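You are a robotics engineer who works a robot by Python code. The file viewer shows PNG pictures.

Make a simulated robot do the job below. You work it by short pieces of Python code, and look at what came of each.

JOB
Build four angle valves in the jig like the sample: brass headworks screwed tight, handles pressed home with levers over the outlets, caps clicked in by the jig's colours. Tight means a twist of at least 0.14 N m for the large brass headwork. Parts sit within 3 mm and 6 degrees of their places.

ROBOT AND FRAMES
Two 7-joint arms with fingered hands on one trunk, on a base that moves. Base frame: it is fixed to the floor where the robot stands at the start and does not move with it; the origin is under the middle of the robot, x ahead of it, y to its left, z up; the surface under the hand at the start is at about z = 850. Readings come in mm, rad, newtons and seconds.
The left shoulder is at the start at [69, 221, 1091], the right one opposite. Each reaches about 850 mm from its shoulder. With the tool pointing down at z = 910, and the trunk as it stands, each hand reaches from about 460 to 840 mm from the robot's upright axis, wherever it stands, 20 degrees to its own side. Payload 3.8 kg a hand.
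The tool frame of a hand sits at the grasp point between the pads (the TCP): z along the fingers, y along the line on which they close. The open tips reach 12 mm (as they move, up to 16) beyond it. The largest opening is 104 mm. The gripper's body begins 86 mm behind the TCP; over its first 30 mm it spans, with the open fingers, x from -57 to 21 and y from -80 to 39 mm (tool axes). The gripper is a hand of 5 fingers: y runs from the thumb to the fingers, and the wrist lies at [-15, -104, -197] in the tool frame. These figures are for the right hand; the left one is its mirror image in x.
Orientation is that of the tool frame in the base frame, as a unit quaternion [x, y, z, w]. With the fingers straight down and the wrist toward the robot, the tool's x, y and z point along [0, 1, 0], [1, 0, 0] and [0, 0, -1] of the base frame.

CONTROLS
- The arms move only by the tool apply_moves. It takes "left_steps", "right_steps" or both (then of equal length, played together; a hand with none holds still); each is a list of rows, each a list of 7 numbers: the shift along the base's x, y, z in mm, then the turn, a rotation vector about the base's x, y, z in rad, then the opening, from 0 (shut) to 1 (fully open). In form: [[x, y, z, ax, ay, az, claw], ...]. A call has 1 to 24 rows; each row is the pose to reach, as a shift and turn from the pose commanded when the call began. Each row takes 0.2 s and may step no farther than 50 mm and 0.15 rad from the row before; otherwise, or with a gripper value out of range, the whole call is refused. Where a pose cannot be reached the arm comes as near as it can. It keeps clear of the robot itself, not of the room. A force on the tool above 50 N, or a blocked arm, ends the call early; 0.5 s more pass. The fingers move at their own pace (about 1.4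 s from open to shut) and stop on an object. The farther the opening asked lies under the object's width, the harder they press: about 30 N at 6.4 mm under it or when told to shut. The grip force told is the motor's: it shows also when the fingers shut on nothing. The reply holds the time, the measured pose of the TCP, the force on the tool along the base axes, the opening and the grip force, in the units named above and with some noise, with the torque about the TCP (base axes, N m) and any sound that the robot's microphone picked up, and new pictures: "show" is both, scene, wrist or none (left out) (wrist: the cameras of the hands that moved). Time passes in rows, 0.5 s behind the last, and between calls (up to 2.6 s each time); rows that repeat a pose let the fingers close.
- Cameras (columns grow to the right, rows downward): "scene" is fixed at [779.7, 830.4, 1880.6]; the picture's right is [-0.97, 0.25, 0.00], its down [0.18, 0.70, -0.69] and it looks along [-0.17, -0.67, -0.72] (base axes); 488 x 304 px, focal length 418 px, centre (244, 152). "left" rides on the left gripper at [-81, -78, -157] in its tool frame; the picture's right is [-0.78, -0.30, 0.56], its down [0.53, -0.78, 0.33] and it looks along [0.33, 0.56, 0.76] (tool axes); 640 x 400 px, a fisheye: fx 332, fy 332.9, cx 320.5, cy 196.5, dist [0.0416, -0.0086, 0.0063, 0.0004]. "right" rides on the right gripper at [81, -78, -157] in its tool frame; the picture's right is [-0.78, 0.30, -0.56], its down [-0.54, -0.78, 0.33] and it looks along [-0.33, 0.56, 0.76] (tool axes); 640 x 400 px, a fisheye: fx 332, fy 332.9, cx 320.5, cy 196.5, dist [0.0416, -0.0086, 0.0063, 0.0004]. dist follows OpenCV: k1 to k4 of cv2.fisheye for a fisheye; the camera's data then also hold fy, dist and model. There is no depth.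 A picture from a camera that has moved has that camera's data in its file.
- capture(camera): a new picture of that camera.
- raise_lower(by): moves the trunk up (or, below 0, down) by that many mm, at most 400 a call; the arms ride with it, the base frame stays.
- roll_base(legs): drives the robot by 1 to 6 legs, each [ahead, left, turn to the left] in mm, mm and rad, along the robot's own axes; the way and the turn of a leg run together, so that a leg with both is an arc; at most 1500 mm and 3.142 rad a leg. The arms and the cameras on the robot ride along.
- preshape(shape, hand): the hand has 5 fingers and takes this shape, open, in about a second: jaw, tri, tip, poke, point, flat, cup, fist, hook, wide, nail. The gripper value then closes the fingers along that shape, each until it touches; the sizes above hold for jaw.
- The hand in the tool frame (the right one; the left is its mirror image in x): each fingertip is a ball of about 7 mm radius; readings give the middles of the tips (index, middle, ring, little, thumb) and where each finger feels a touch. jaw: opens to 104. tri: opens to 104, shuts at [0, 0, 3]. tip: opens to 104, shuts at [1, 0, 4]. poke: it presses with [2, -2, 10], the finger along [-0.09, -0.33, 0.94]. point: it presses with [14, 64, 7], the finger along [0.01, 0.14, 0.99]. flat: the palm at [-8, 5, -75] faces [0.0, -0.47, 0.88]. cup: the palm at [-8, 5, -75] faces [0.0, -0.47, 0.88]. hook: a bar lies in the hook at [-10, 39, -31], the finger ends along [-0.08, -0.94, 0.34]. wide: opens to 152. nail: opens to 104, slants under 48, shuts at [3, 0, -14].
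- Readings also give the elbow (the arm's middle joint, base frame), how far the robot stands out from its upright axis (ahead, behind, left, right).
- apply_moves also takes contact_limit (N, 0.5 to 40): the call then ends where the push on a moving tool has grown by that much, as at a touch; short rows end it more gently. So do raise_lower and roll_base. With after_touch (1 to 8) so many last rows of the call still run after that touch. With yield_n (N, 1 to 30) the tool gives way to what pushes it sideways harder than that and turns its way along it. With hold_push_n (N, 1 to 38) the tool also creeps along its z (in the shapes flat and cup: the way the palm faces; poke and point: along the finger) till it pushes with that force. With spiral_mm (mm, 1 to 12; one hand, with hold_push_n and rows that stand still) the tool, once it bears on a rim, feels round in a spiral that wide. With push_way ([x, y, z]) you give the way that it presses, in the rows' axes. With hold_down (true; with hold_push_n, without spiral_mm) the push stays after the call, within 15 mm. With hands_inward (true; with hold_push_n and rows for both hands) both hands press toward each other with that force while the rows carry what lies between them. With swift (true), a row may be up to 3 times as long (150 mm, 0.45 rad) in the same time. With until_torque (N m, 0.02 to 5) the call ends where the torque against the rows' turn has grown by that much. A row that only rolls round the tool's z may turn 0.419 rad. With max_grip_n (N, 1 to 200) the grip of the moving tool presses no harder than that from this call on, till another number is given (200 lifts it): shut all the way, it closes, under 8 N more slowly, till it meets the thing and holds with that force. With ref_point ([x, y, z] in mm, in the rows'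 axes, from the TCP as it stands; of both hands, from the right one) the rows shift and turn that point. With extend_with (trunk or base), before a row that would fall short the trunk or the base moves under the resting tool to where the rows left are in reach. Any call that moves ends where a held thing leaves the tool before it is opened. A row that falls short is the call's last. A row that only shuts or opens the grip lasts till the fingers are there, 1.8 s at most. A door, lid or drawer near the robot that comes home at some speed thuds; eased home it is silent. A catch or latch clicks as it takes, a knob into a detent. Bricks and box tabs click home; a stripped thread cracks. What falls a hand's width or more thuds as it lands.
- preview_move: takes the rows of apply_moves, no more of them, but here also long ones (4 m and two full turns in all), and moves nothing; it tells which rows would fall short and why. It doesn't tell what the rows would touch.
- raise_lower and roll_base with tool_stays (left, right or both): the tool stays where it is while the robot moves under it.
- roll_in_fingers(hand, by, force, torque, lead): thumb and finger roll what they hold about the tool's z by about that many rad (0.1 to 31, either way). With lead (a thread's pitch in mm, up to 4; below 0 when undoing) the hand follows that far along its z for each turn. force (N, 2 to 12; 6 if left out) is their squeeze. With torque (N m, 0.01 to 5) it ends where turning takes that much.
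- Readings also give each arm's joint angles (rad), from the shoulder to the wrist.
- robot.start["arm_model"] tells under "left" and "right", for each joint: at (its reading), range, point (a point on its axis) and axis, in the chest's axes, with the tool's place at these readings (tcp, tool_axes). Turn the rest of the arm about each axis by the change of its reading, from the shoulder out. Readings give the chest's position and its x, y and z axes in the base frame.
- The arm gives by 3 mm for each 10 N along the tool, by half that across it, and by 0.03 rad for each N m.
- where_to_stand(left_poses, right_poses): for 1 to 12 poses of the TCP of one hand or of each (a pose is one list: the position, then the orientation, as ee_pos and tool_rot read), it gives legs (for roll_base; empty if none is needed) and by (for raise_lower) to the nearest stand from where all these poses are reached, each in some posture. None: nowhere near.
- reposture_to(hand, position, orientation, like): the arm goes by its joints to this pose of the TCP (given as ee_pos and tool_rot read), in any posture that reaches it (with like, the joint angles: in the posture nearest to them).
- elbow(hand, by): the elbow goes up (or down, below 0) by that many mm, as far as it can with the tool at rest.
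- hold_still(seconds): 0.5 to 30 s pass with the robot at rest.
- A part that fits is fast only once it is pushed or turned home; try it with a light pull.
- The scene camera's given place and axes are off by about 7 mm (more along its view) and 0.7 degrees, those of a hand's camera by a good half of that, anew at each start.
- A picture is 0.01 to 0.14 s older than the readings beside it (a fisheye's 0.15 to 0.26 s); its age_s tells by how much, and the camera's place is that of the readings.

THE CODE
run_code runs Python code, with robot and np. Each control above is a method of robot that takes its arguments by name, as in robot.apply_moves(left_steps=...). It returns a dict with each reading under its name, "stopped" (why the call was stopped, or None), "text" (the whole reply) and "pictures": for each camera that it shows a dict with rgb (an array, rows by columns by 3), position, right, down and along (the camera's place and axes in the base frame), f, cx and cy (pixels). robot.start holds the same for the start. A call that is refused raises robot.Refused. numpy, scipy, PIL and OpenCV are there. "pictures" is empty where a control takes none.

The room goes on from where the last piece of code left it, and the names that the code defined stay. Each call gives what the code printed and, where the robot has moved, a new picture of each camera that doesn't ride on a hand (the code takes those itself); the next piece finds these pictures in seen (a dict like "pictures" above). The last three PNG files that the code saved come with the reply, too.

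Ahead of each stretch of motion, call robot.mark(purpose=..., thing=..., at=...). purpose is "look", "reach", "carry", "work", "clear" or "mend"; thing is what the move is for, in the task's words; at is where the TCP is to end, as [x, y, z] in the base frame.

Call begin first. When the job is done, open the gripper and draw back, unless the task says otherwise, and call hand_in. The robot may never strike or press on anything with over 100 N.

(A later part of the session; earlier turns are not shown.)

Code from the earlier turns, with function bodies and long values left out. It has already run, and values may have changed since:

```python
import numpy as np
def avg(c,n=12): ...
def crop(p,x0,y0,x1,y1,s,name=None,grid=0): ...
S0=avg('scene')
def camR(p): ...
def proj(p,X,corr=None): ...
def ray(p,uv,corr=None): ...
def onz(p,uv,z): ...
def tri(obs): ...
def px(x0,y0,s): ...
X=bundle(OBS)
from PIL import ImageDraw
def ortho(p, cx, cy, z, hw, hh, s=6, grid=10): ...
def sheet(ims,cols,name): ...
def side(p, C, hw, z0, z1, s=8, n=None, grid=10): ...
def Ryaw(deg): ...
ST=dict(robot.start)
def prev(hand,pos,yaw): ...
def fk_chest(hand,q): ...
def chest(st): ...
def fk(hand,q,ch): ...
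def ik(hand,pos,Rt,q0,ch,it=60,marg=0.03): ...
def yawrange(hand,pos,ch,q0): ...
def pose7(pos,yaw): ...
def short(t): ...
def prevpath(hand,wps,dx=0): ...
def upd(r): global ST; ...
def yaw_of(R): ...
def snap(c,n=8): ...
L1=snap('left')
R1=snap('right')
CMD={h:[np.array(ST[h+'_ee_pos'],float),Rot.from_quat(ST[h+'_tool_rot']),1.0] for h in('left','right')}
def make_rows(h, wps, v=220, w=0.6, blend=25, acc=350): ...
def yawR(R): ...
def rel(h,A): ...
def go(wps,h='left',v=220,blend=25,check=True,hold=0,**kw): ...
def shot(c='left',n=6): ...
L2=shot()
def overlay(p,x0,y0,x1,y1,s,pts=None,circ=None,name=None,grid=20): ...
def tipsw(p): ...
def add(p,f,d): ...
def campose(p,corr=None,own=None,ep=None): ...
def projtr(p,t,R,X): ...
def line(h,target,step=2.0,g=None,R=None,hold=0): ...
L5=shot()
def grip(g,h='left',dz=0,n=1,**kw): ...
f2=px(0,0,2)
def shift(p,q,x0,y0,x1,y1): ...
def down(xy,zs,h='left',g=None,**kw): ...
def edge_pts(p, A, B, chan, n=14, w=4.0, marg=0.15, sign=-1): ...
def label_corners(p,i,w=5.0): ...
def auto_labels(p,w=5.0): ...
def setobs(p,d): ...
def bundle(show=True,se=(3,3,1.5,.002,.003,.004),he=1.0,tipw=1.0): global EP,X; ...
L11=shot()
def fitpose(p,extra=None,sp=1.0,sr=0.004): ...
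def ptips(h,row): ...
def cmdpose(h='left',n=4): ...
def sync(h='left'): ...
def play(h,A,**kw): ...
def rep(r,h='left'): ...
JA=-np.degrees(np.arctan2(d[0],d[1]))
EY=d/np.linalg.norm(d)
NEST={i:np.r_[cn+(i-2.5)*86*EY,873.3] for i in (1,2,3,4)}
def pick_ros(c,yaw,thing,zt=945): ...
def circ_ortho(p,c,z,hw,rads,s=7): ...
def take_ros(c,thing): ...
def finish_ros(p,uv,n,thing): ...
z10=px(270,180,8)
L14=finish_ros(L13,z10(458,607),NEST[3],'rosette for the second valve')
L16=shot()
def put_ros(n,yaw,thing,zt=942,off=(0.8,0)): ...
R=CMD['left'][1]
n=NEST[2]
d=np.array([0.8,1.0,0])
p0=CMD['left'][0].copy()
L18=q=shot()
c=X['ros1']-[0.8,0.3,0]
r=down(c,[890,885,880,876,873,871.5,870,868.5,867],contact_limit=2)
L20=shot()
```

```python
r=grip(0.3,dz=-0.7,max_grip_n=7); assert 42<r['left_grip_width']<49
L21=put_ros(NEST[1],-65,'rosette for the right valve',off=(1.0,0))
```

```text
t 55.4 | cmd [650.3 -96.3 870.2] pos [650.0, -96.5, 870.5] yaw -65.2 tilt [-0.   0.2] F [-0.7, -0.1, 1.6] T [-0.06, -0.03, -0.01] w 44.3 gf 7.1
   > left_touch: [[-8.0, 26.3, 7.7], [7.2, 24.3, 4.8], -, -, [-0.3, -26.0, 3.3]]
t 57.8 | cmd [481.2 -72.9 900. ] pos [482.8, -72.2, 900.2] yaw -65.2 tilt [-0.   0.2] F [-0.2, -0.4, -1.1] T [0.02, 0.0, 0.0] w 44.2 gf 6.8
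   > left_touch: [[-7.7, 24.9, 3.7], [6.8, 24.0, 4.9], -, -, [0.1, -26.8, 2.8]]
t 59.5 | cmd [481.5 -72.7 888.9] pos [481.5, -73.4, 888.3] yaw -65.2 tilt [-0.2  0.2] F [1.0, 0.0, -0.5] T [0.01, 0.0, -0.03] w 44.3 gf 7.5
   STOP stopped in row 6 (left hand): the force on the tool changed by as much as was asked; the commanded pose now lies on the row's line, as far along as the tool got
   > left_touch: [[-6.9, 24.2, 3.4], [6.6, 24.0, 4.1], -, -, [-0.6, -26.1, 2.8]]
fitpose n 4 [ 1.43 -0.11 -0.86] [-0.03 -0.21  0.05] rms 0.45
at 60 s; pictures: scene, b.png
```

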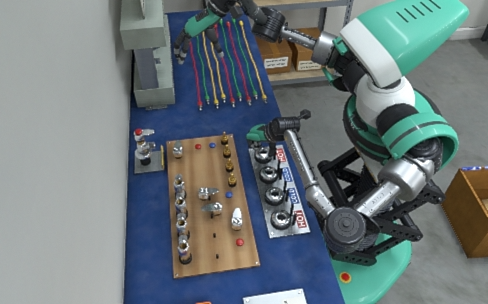

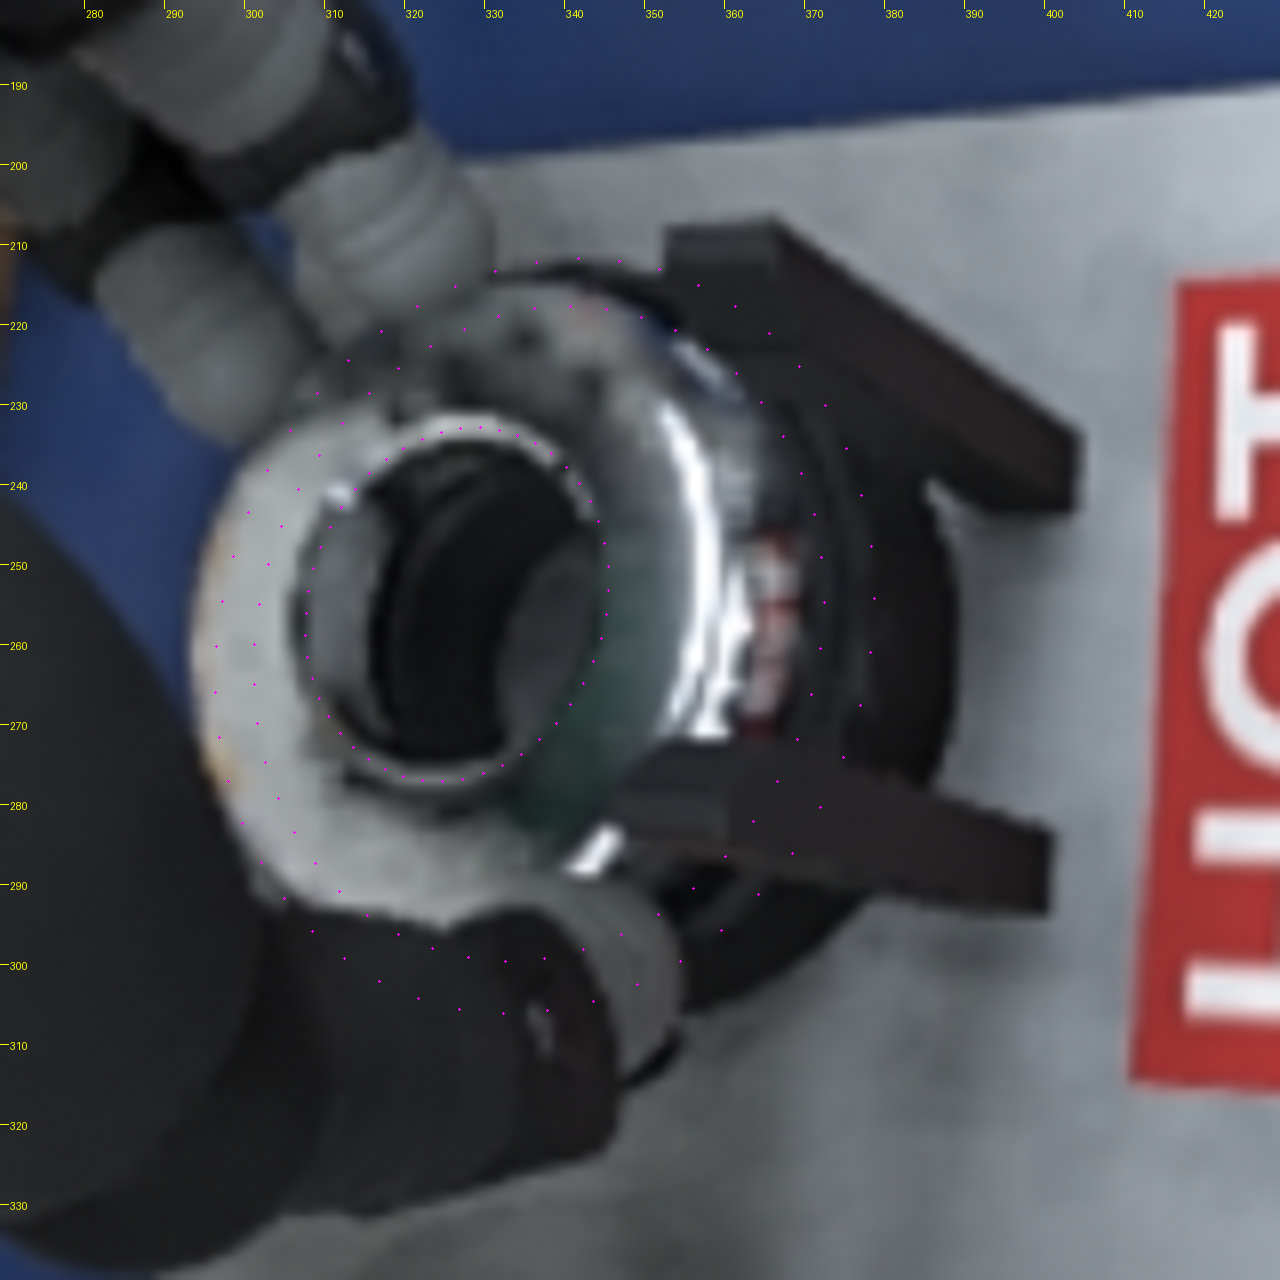

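```python
L22=finish_ros(L21,z10(448,602),NEST[1],'rosette for the right valve')
overlay(L22,0,0,640,400,2,X,name='c.png')
```

```text
corr [-0.35  0.07  0.  ]
t 61.9 | cmd [486.5 -72.7 934.9] pos [485.5, -72.0, 934.0] yaw -65.2 tilt [-0.1  0.1] F [-0.5, -0.5, -0.9] T [-0.02, 0.0, -0.02] w 62.3 gf 0.0
fitpose n 6 [ 0.52  0.17 -1.56] [ 0.08 -0.06  0.06] rms 0.54
at 62 s; pictures: scene, a.png, c.png
```

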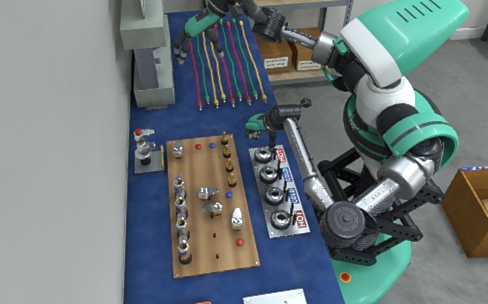

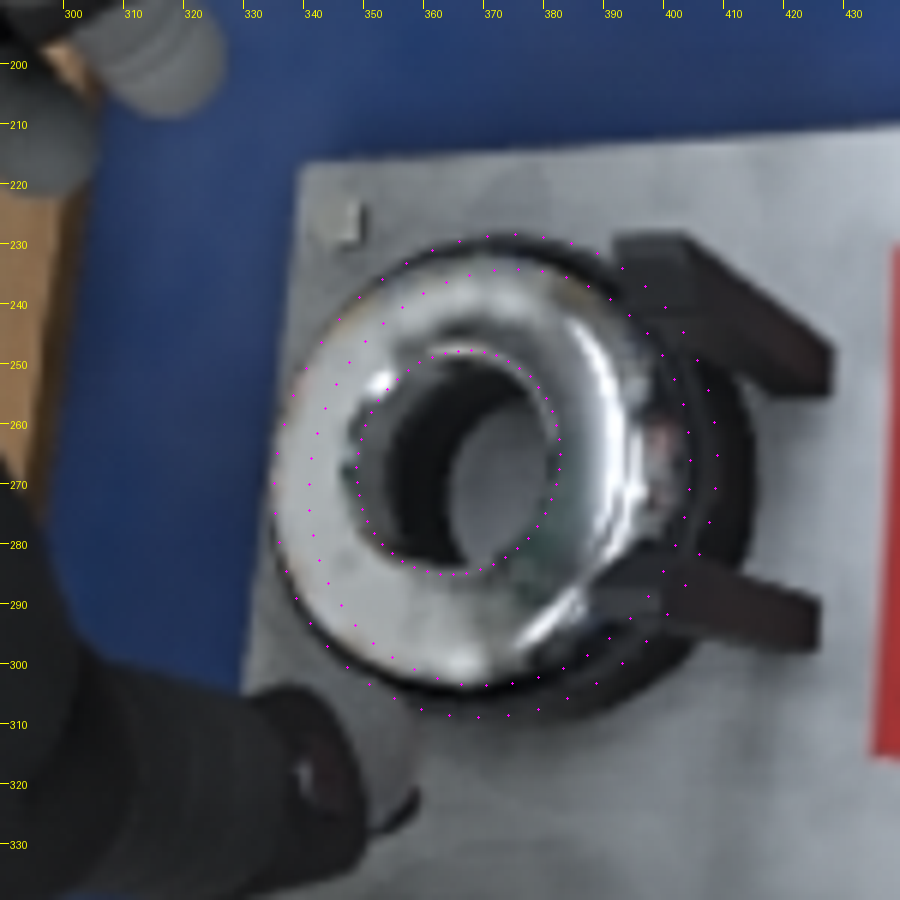

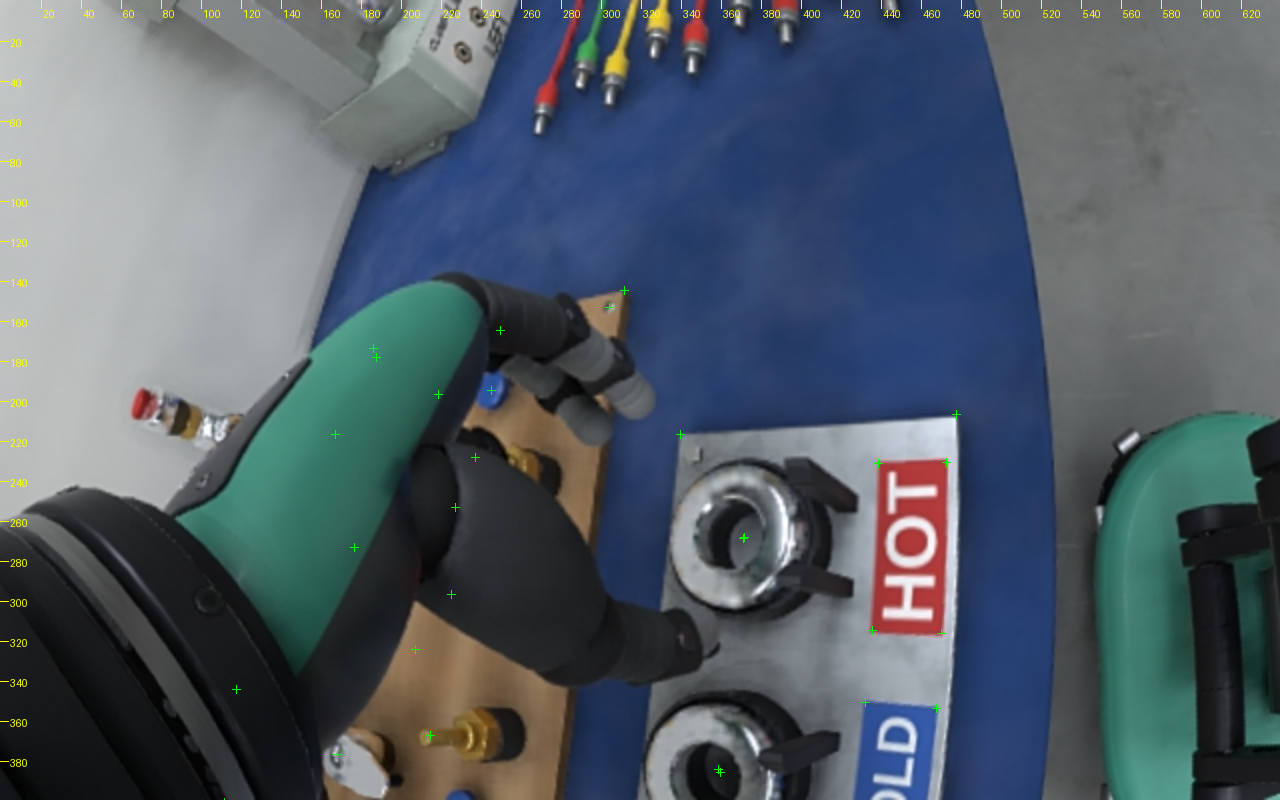

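```python
def gam(p,g=0.6):
    q=dict(p); q['f32']=255*(p['f32']/255)**g; q['rgb']=q['f32'].astype(np.uint8); return q
L22=shot(n=20); setobs(L22,auto_labels(L22)); fitpose(L22)
sheet([circ_ortho(gam(p),n,875.3,36,[27,30],12) for p,n in ((L18,NEST[2]),(L22,NEST[1]),(L14,NEST[3]),(L11,NEST[4]))],2,'a.png')
Rr=snap('right',20); sheet([circ_ortho(gam(Rr),n,875.3,40,[],10) for n in (NEST[2],NEST[1])],2,'b.png')
```

```text
fitpose n 6 [ 0.52  0.17 -1.59] [ 0.08 -0.06  0.07] rms 0.54
at 62 s; pictures: a.png, b.png
```

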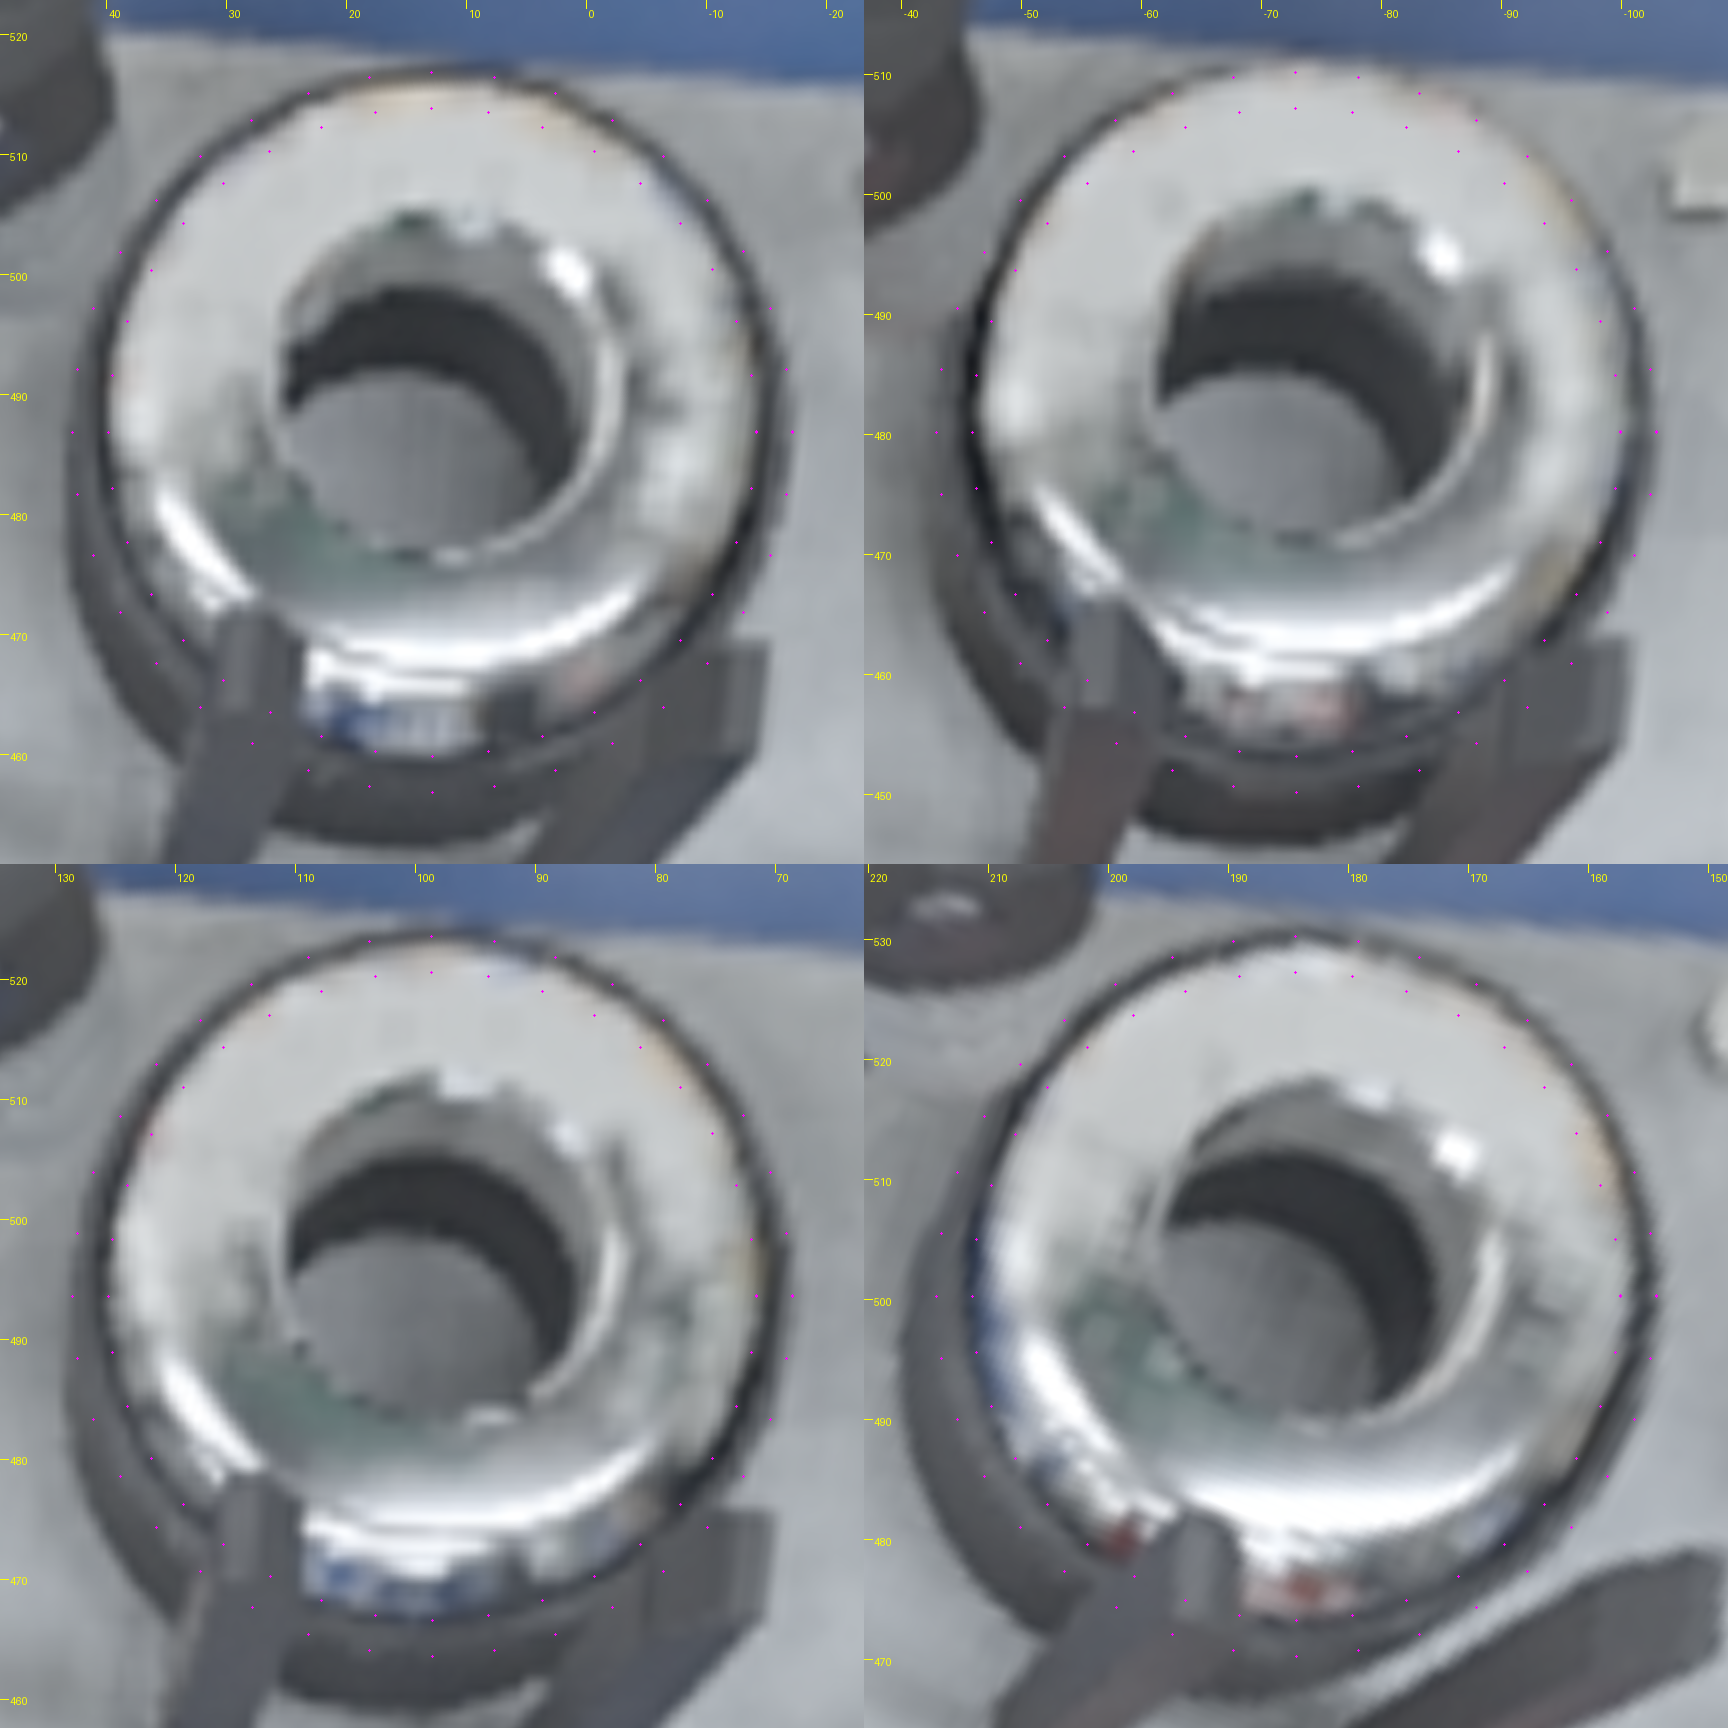

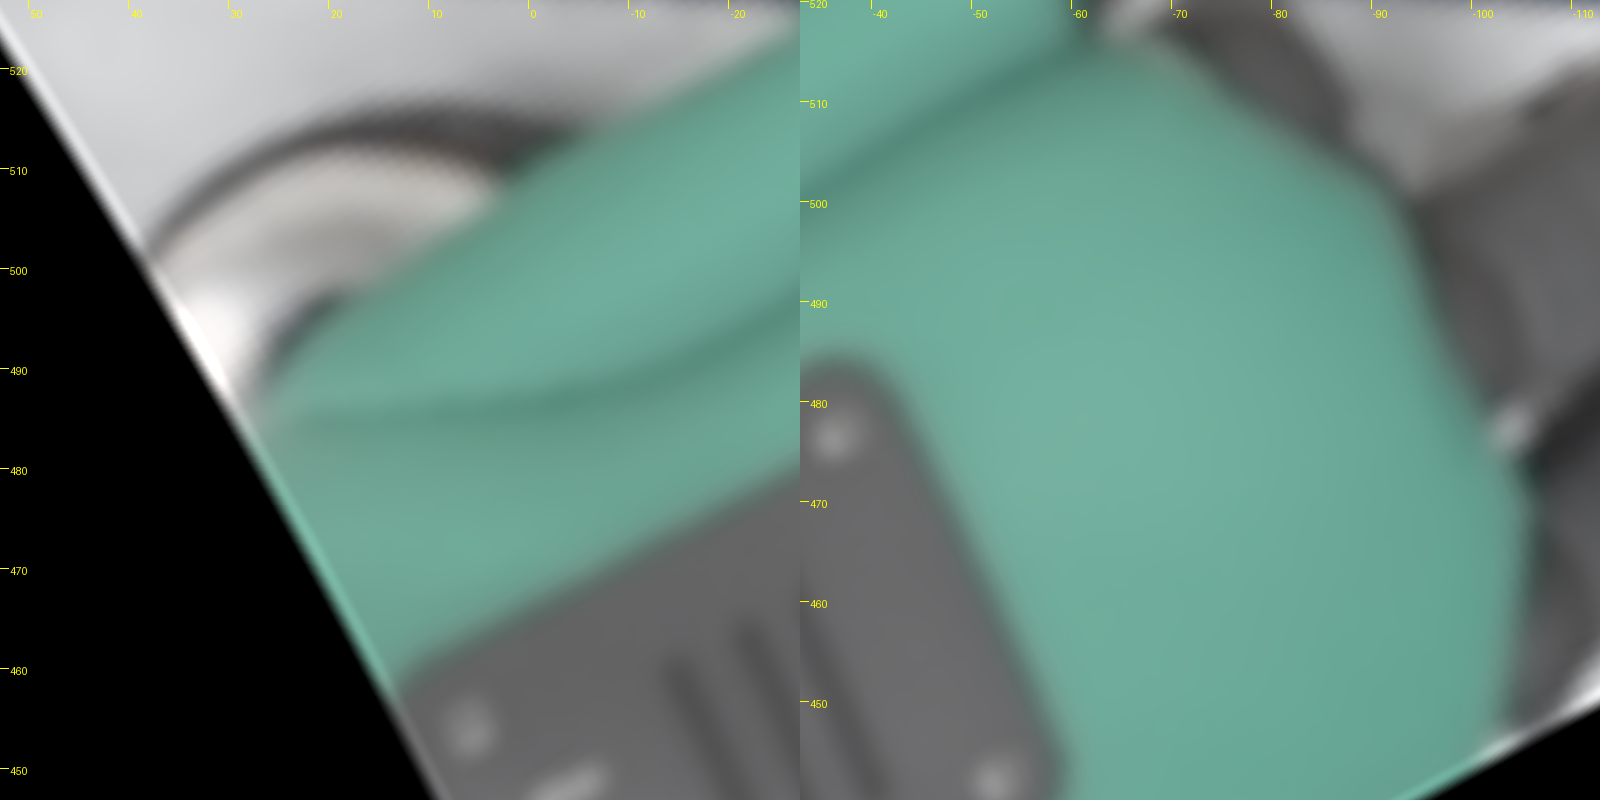

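```python
n=NEST[1]
robot.mark(purpose='mend',thing='rosette for the right valve',at=[n[0]+36,n[1]+1.4,888.5])
go([([n[0]+42,n[1]+1.4,925],None,0.03),([n[0]+42,n[1]+1.4,888.5],None,0.03)],v=110,blend=12,max_grip_n=12)
print(ST['left_fingertips'])
r=play('left',line('left',[n[0]+33.5,n[1]+1.4,888.5],1.0),contact_limit=1.5)
L23=shot(n=16); setobs(L23,auto_labels(L23)); fitpose(L23); print(tipsw(L23)-n)
sheet([circ_ortho(gam(L23),n,875.3,45,[27,30],10)],1,'a.png')
```

```text
t 63.8 | cmd [522.2 -71.5 888.5] pos [521.9, -70.6, 887.2] yaw -65.2 tilt [-0.1  0.3] F [-0.7, -0.5, -0.3] T [-0.02, 0.0, 0.02] w 5.9 gf 4.3
[[-8.9, 8.8, 4.3], [9.1, 8.7, 3.8], [25.1, -6.6, -55.2], [35.7, -7.8, -61.9], [-0.5, -12.8, 3.1]]
t 66.4 | cmd [514.1 -71.5 888.1] pos [513.8, -70.2, 887.3] yaw -65.2 tilt [-0.2  0.2] F [1.2, 0.6, 1.3] T [0.02, 0.03, 0.0] w 2.8 gf 0.2
   STOP stopped in row 9 (left hand): the force on the tool changed by as much as was asked; the commanded pose now lies on the row's line, as far along as the tool got
   > left_touch: [[-12.7, 8.6, 11.6], -, -, -, -]
fitpose n 4 [ 0.23 -0.13 -0.51] [-0.04 -0.07  0.08] rms 0.56
[[29.21 -9.05  9.67]
 [44.01 -0.78 10.76]
 [53.78 18.99 69.2 ]
 [63.31 24.36 75.29]
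 [30.17 10.56 11.24]]
at 66 s; pictures: scene, a.png
```

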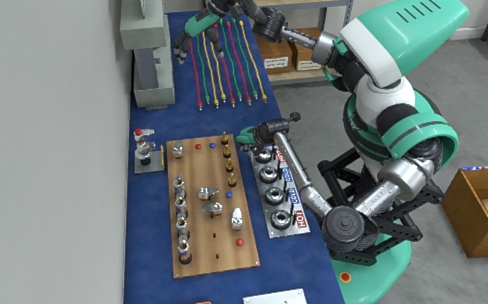

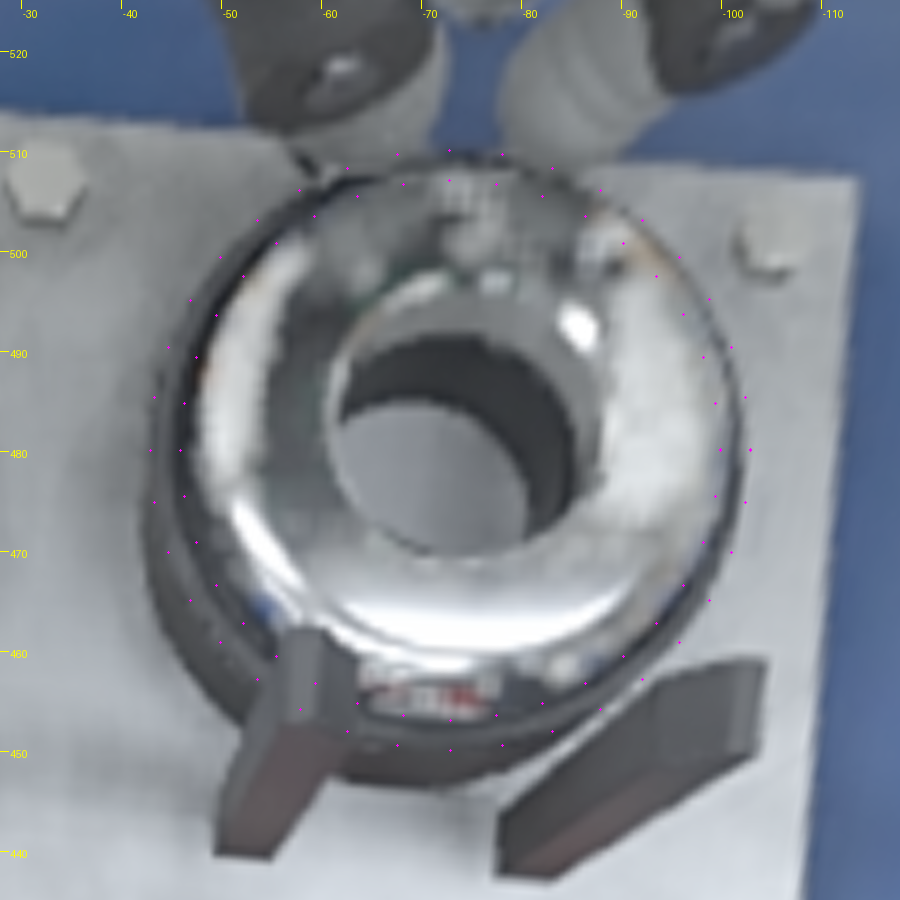

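```python
def strip(p,z,s=5):
    im=ortho(p,778,115,z,150,32,s); d=ImageDraw.Draw(im)
    for i in (1,2,3,4):
        b=X['bore%d'%i]
        for t in range(0,50,2):
            q=b[:2]-EY*t; u=(115+150-q[1])*s; v=(778+32-q[0])*s; d.ellipse([u-1,v-1,u+1,v+1],fill=(255,0,255))
    return im
sheet([strip(p,905) for p in (L1,R1,S0,L2,L5)],1,'a.png')
fitpose(L16,[(X[n],f2(*uv)) for n,uv in dict(capR1=(919,247),capB1=(1085,274),ros1=(990,504),ros2=(653,510),hd1=(657,272)).items()],sp=2,sr=0.004)
sheet([side(L5,X['bore1'],45,840,950,8,n=(0.08,1,0)),side(L2,X['bore2'],45,840,950,8,n=(1,-0.08,0)),side(L2,X['bore3'],45,840,950,8,n=(1,-0.08,0)),side(L16,X['bore1'],45,840,950,8,n=(1,-0.08,0))],2,'b.png')
```

```text
fitpose n 5 [2.3  0.93 0.61] [-0.1   0.06  0.09] rms 0.46
at 66 s; pictures: a.png, b.png
```

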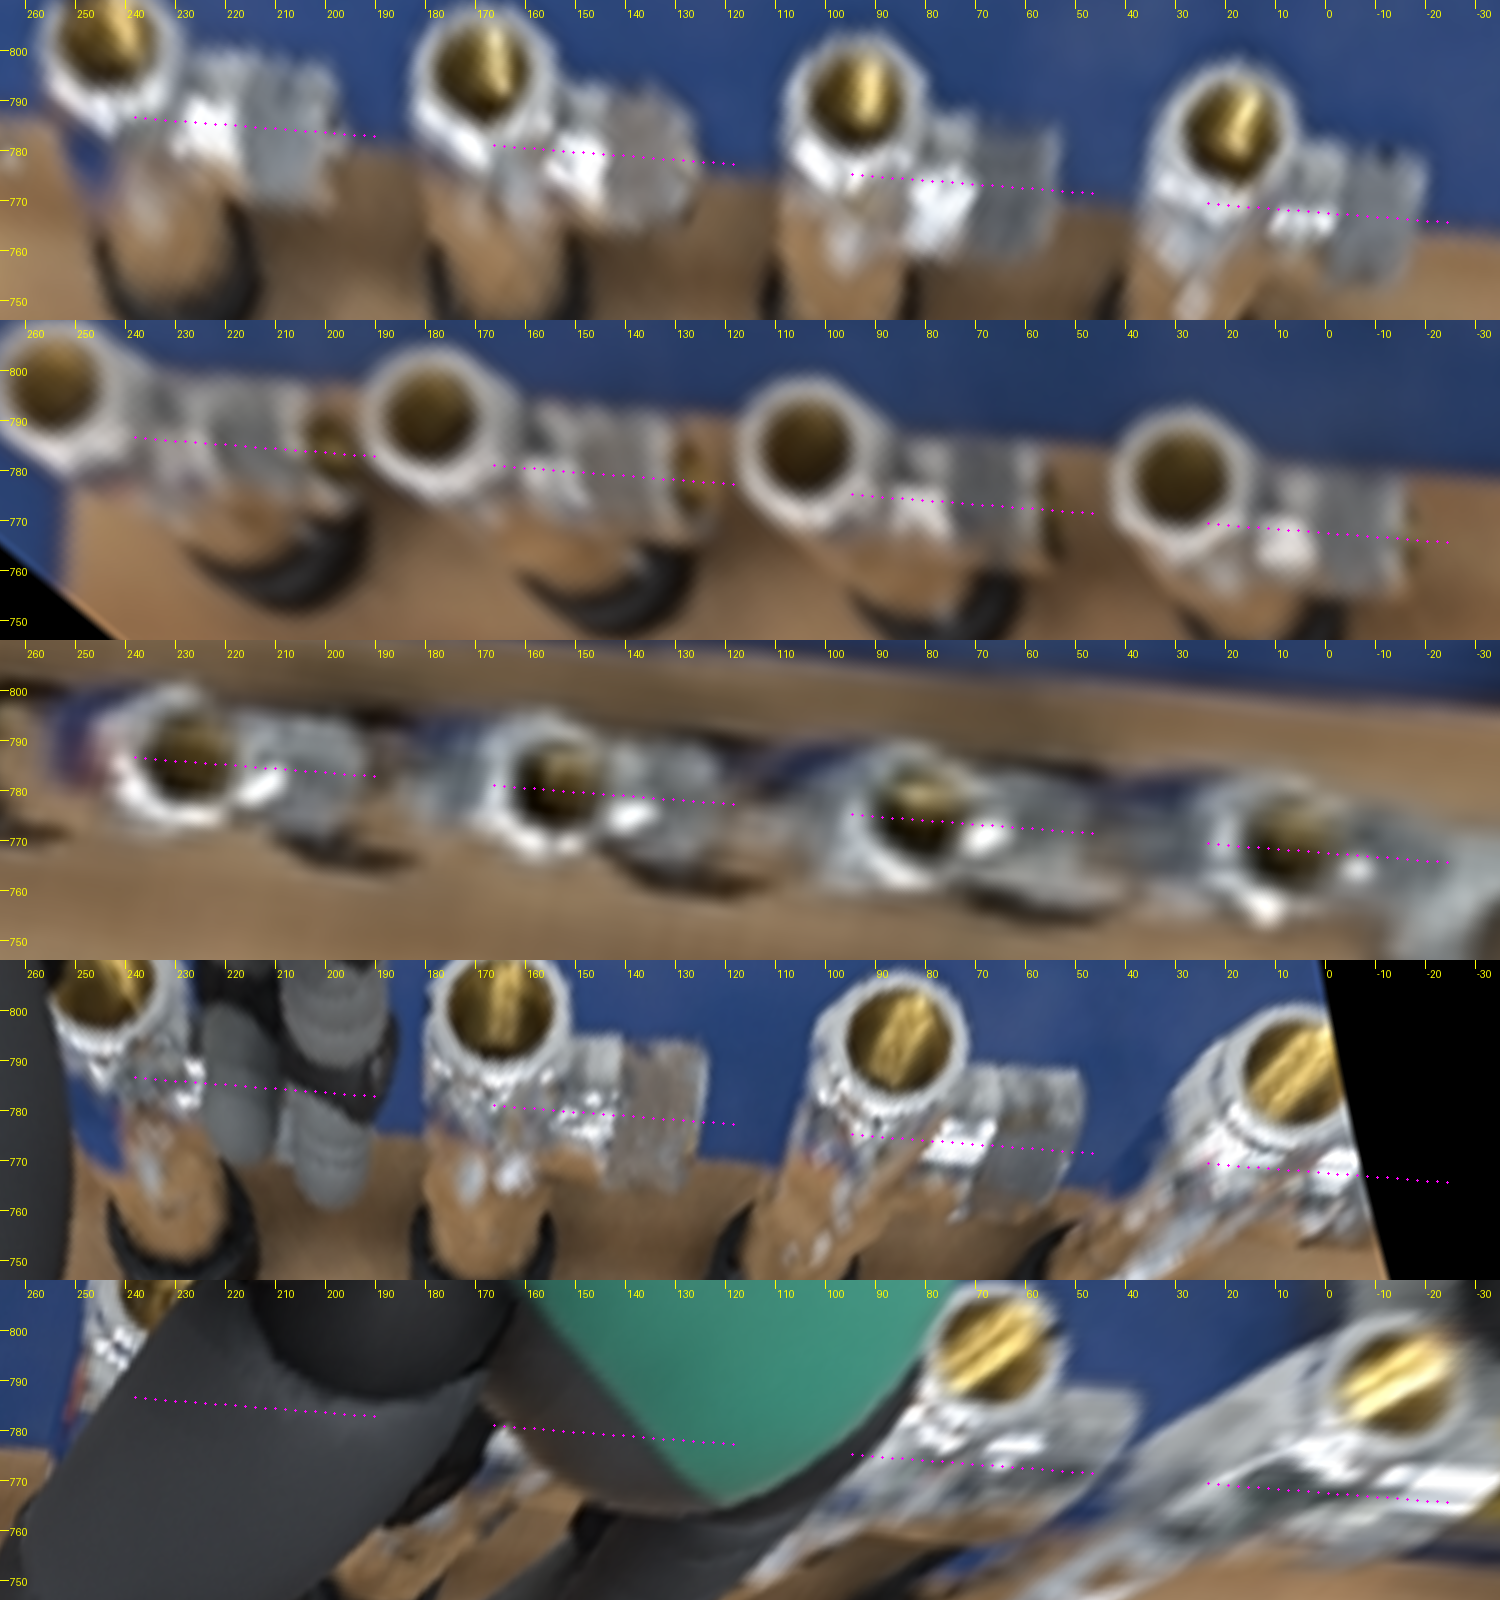

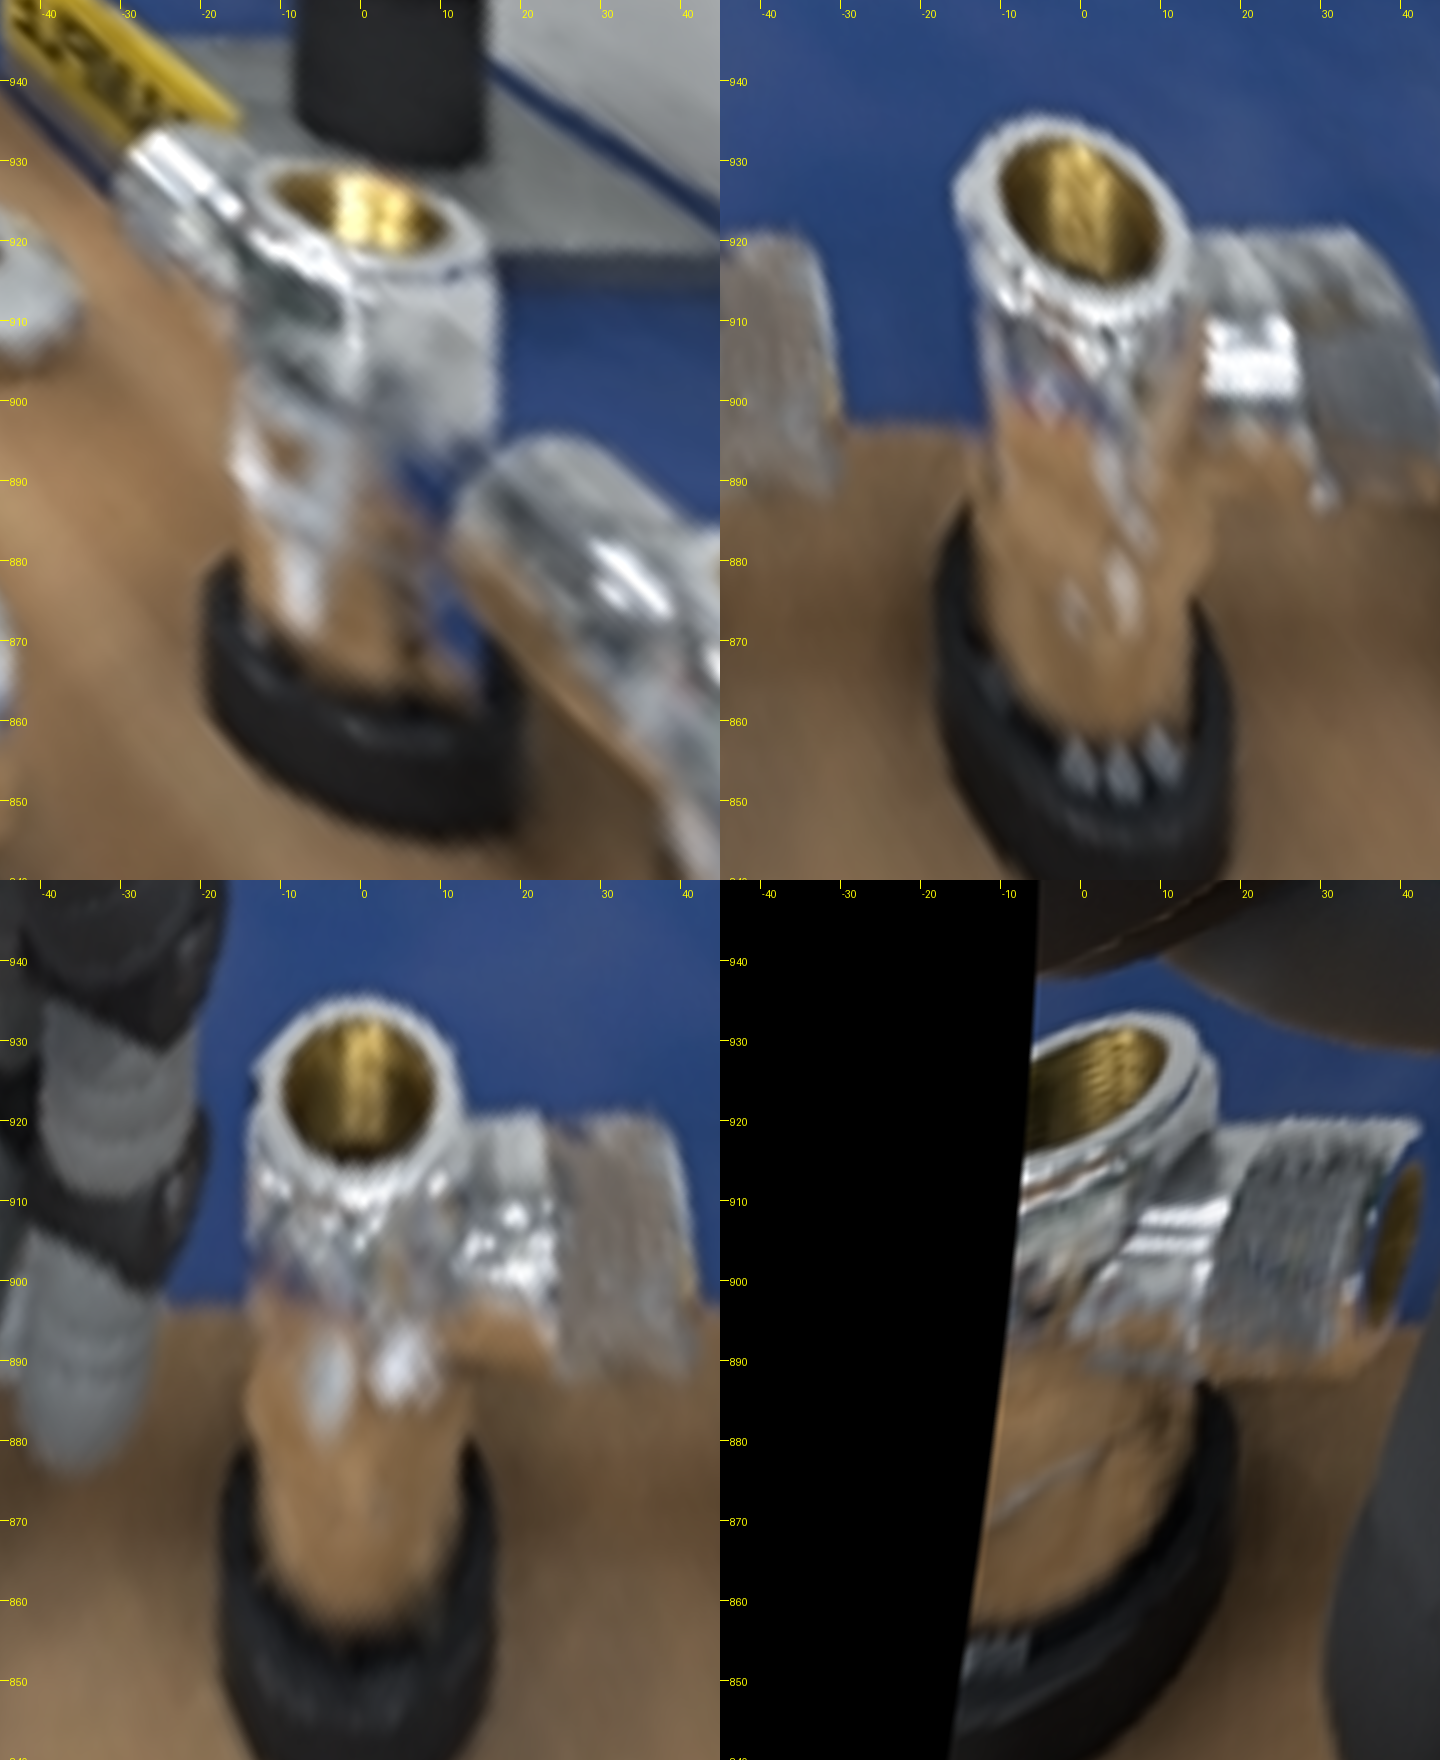

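```python
p0=CMD['left'][0].copy()
robot.mark(purpose='clear',thing='rosette for the right valve',at=list(p0+[4,0,45]))
go([(p0+[4,0,3],None,0.03),(p0+[4,0,45],None,0.2)],v=110,blend=6)
L24=shot(n=12); setobs(L24,auto_labels(L24)); fitpose(L24)
sheet([circ_ortho(gam(L24),NEST[1],875.3,40,[27,30],10)],1,'a.png')
b=X['bore1']
robot.mark(purpose='reach',thing='valve body for the right valve',at=[b[0],b[1],919.5])
p0=CMD['left'][0].copy()
go([(p0+[10,0,40],None,0.3),([b[0],b[1],978],JA,0.46),([b[0],b[1],943],JA,0.46)],v=200,blend=20,hold=2)
L25=shot(); overlay(L25,0,0,640,400,2,X,name='c.png'); sheet([circ_ortho(L25,b,923.7,45,[9.5,13.5],9)],1,'b.png')
```

```text
t 67.6 | cmd [518.1 -71.5 933.1] pos [516.4, -71.3, 932.5] yaw -65.2 tilt [-0.2  0.3] F [0.3, 0.7, -0.2] T [0.0, -0.03, 0.02] w 20.2 gf 0.0
fitpose n 6 [-0.23 -0.16 -1.31] [0.03 0.05 0.04] rms 0.40
t 71.0 | cmd [769.2  23.3 943. ] pos [769.7, 22.8, 943.0] yaw -4.6 tilt [-0.3  0. ] F [0.62, 0.08, 0.06] T [0.0, 0.03, 0.02] w 46.9 gf 0.1
at 71 s; pictures: scene, a.png, c.png, b.png
```

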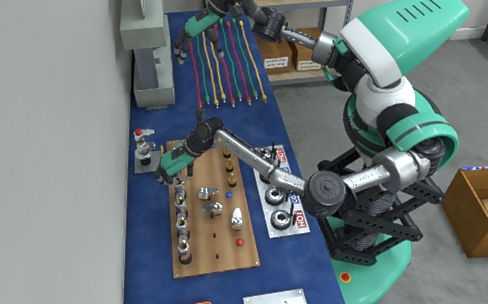

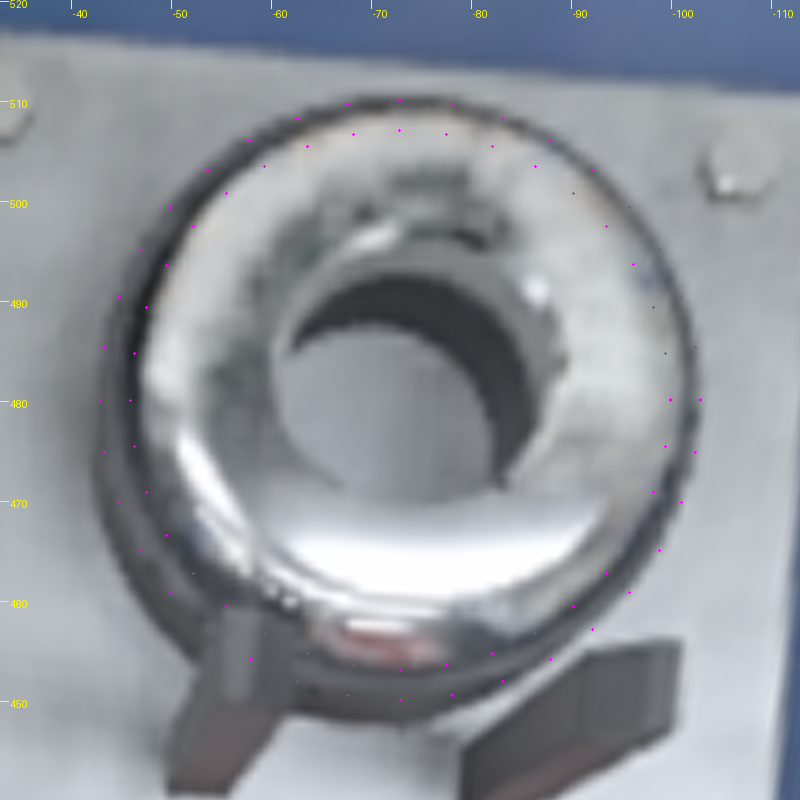

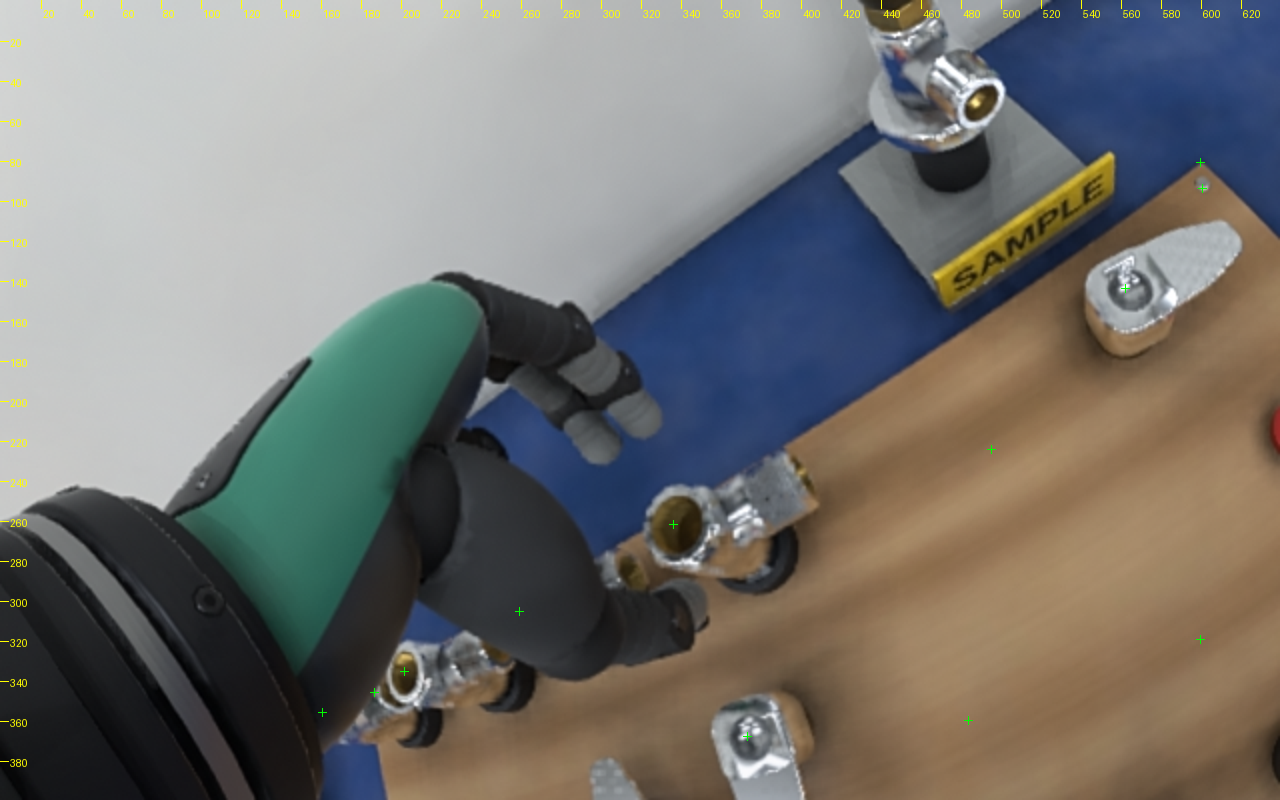

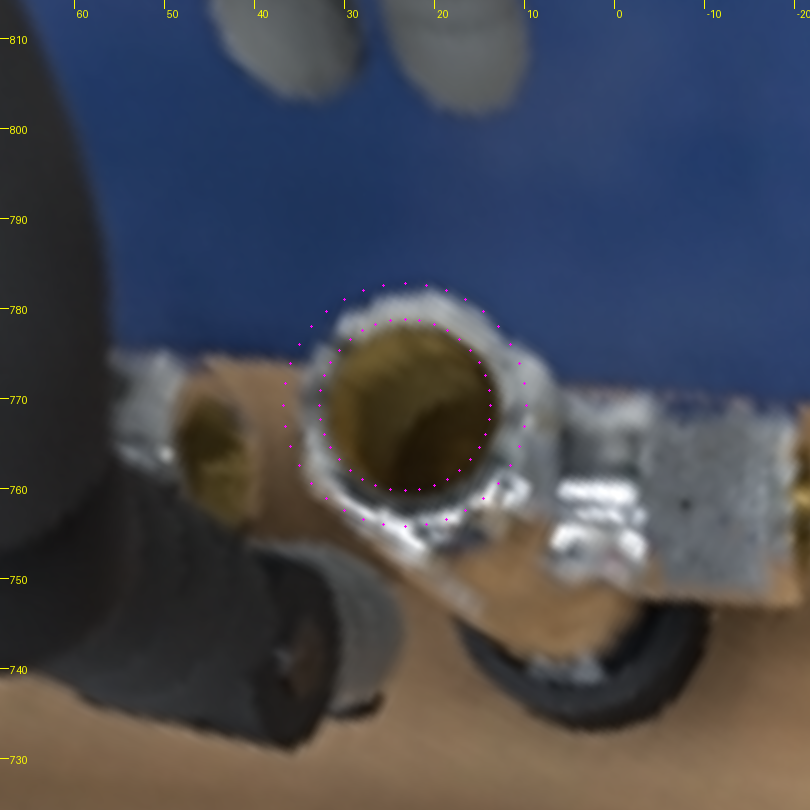

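```python
c=np.array([768.7,22.8])
r=down(c,[939,933,927,922,919.5],contact_limit=2)
r=grip(0.0,max_grip_n=18); print(r['left_fingertips'])
L26=shot(); overlay(L26,250,170,430,330,7,{'t%d'%i:t for i,t in enumerate(tipsw(L26))},name='a.png',grid=10)
```

```text
t 72.4 | cmd [768.7  22.8 919.5] pos [768.1, 23.0, 919.0] yaw -4.6 tilt [-0.3  0. ] F [-0.9, -0.2, -0.5] T [0.0, 0.0, -0.01] w 46.9 gf 0.1
t 74.5 | cmd [768.7  22.8 919.5] pos [768.1, 23.0, 918.8] yaw -4.6 tilt [-0.3  0. ] F [0.26, -0.11, 0.06] T [-0.03, 0.02, 0.01] w 21.4 gf 12.9
   > left_touch: [[-8.2, 11.7, 4.0], [6.1, 11.9, 3.1], -, -, [-1.9, -14.9, 3.5]]
[[-9.1, 15.8, 3.7], [8.5, 14.8, 3.1], [24.2, -6.6, -62.0], [35.2, -7.3, -67.6], [0.4, -19.8, 2.5]]
at 74 s; pictures: scene, a.png
```

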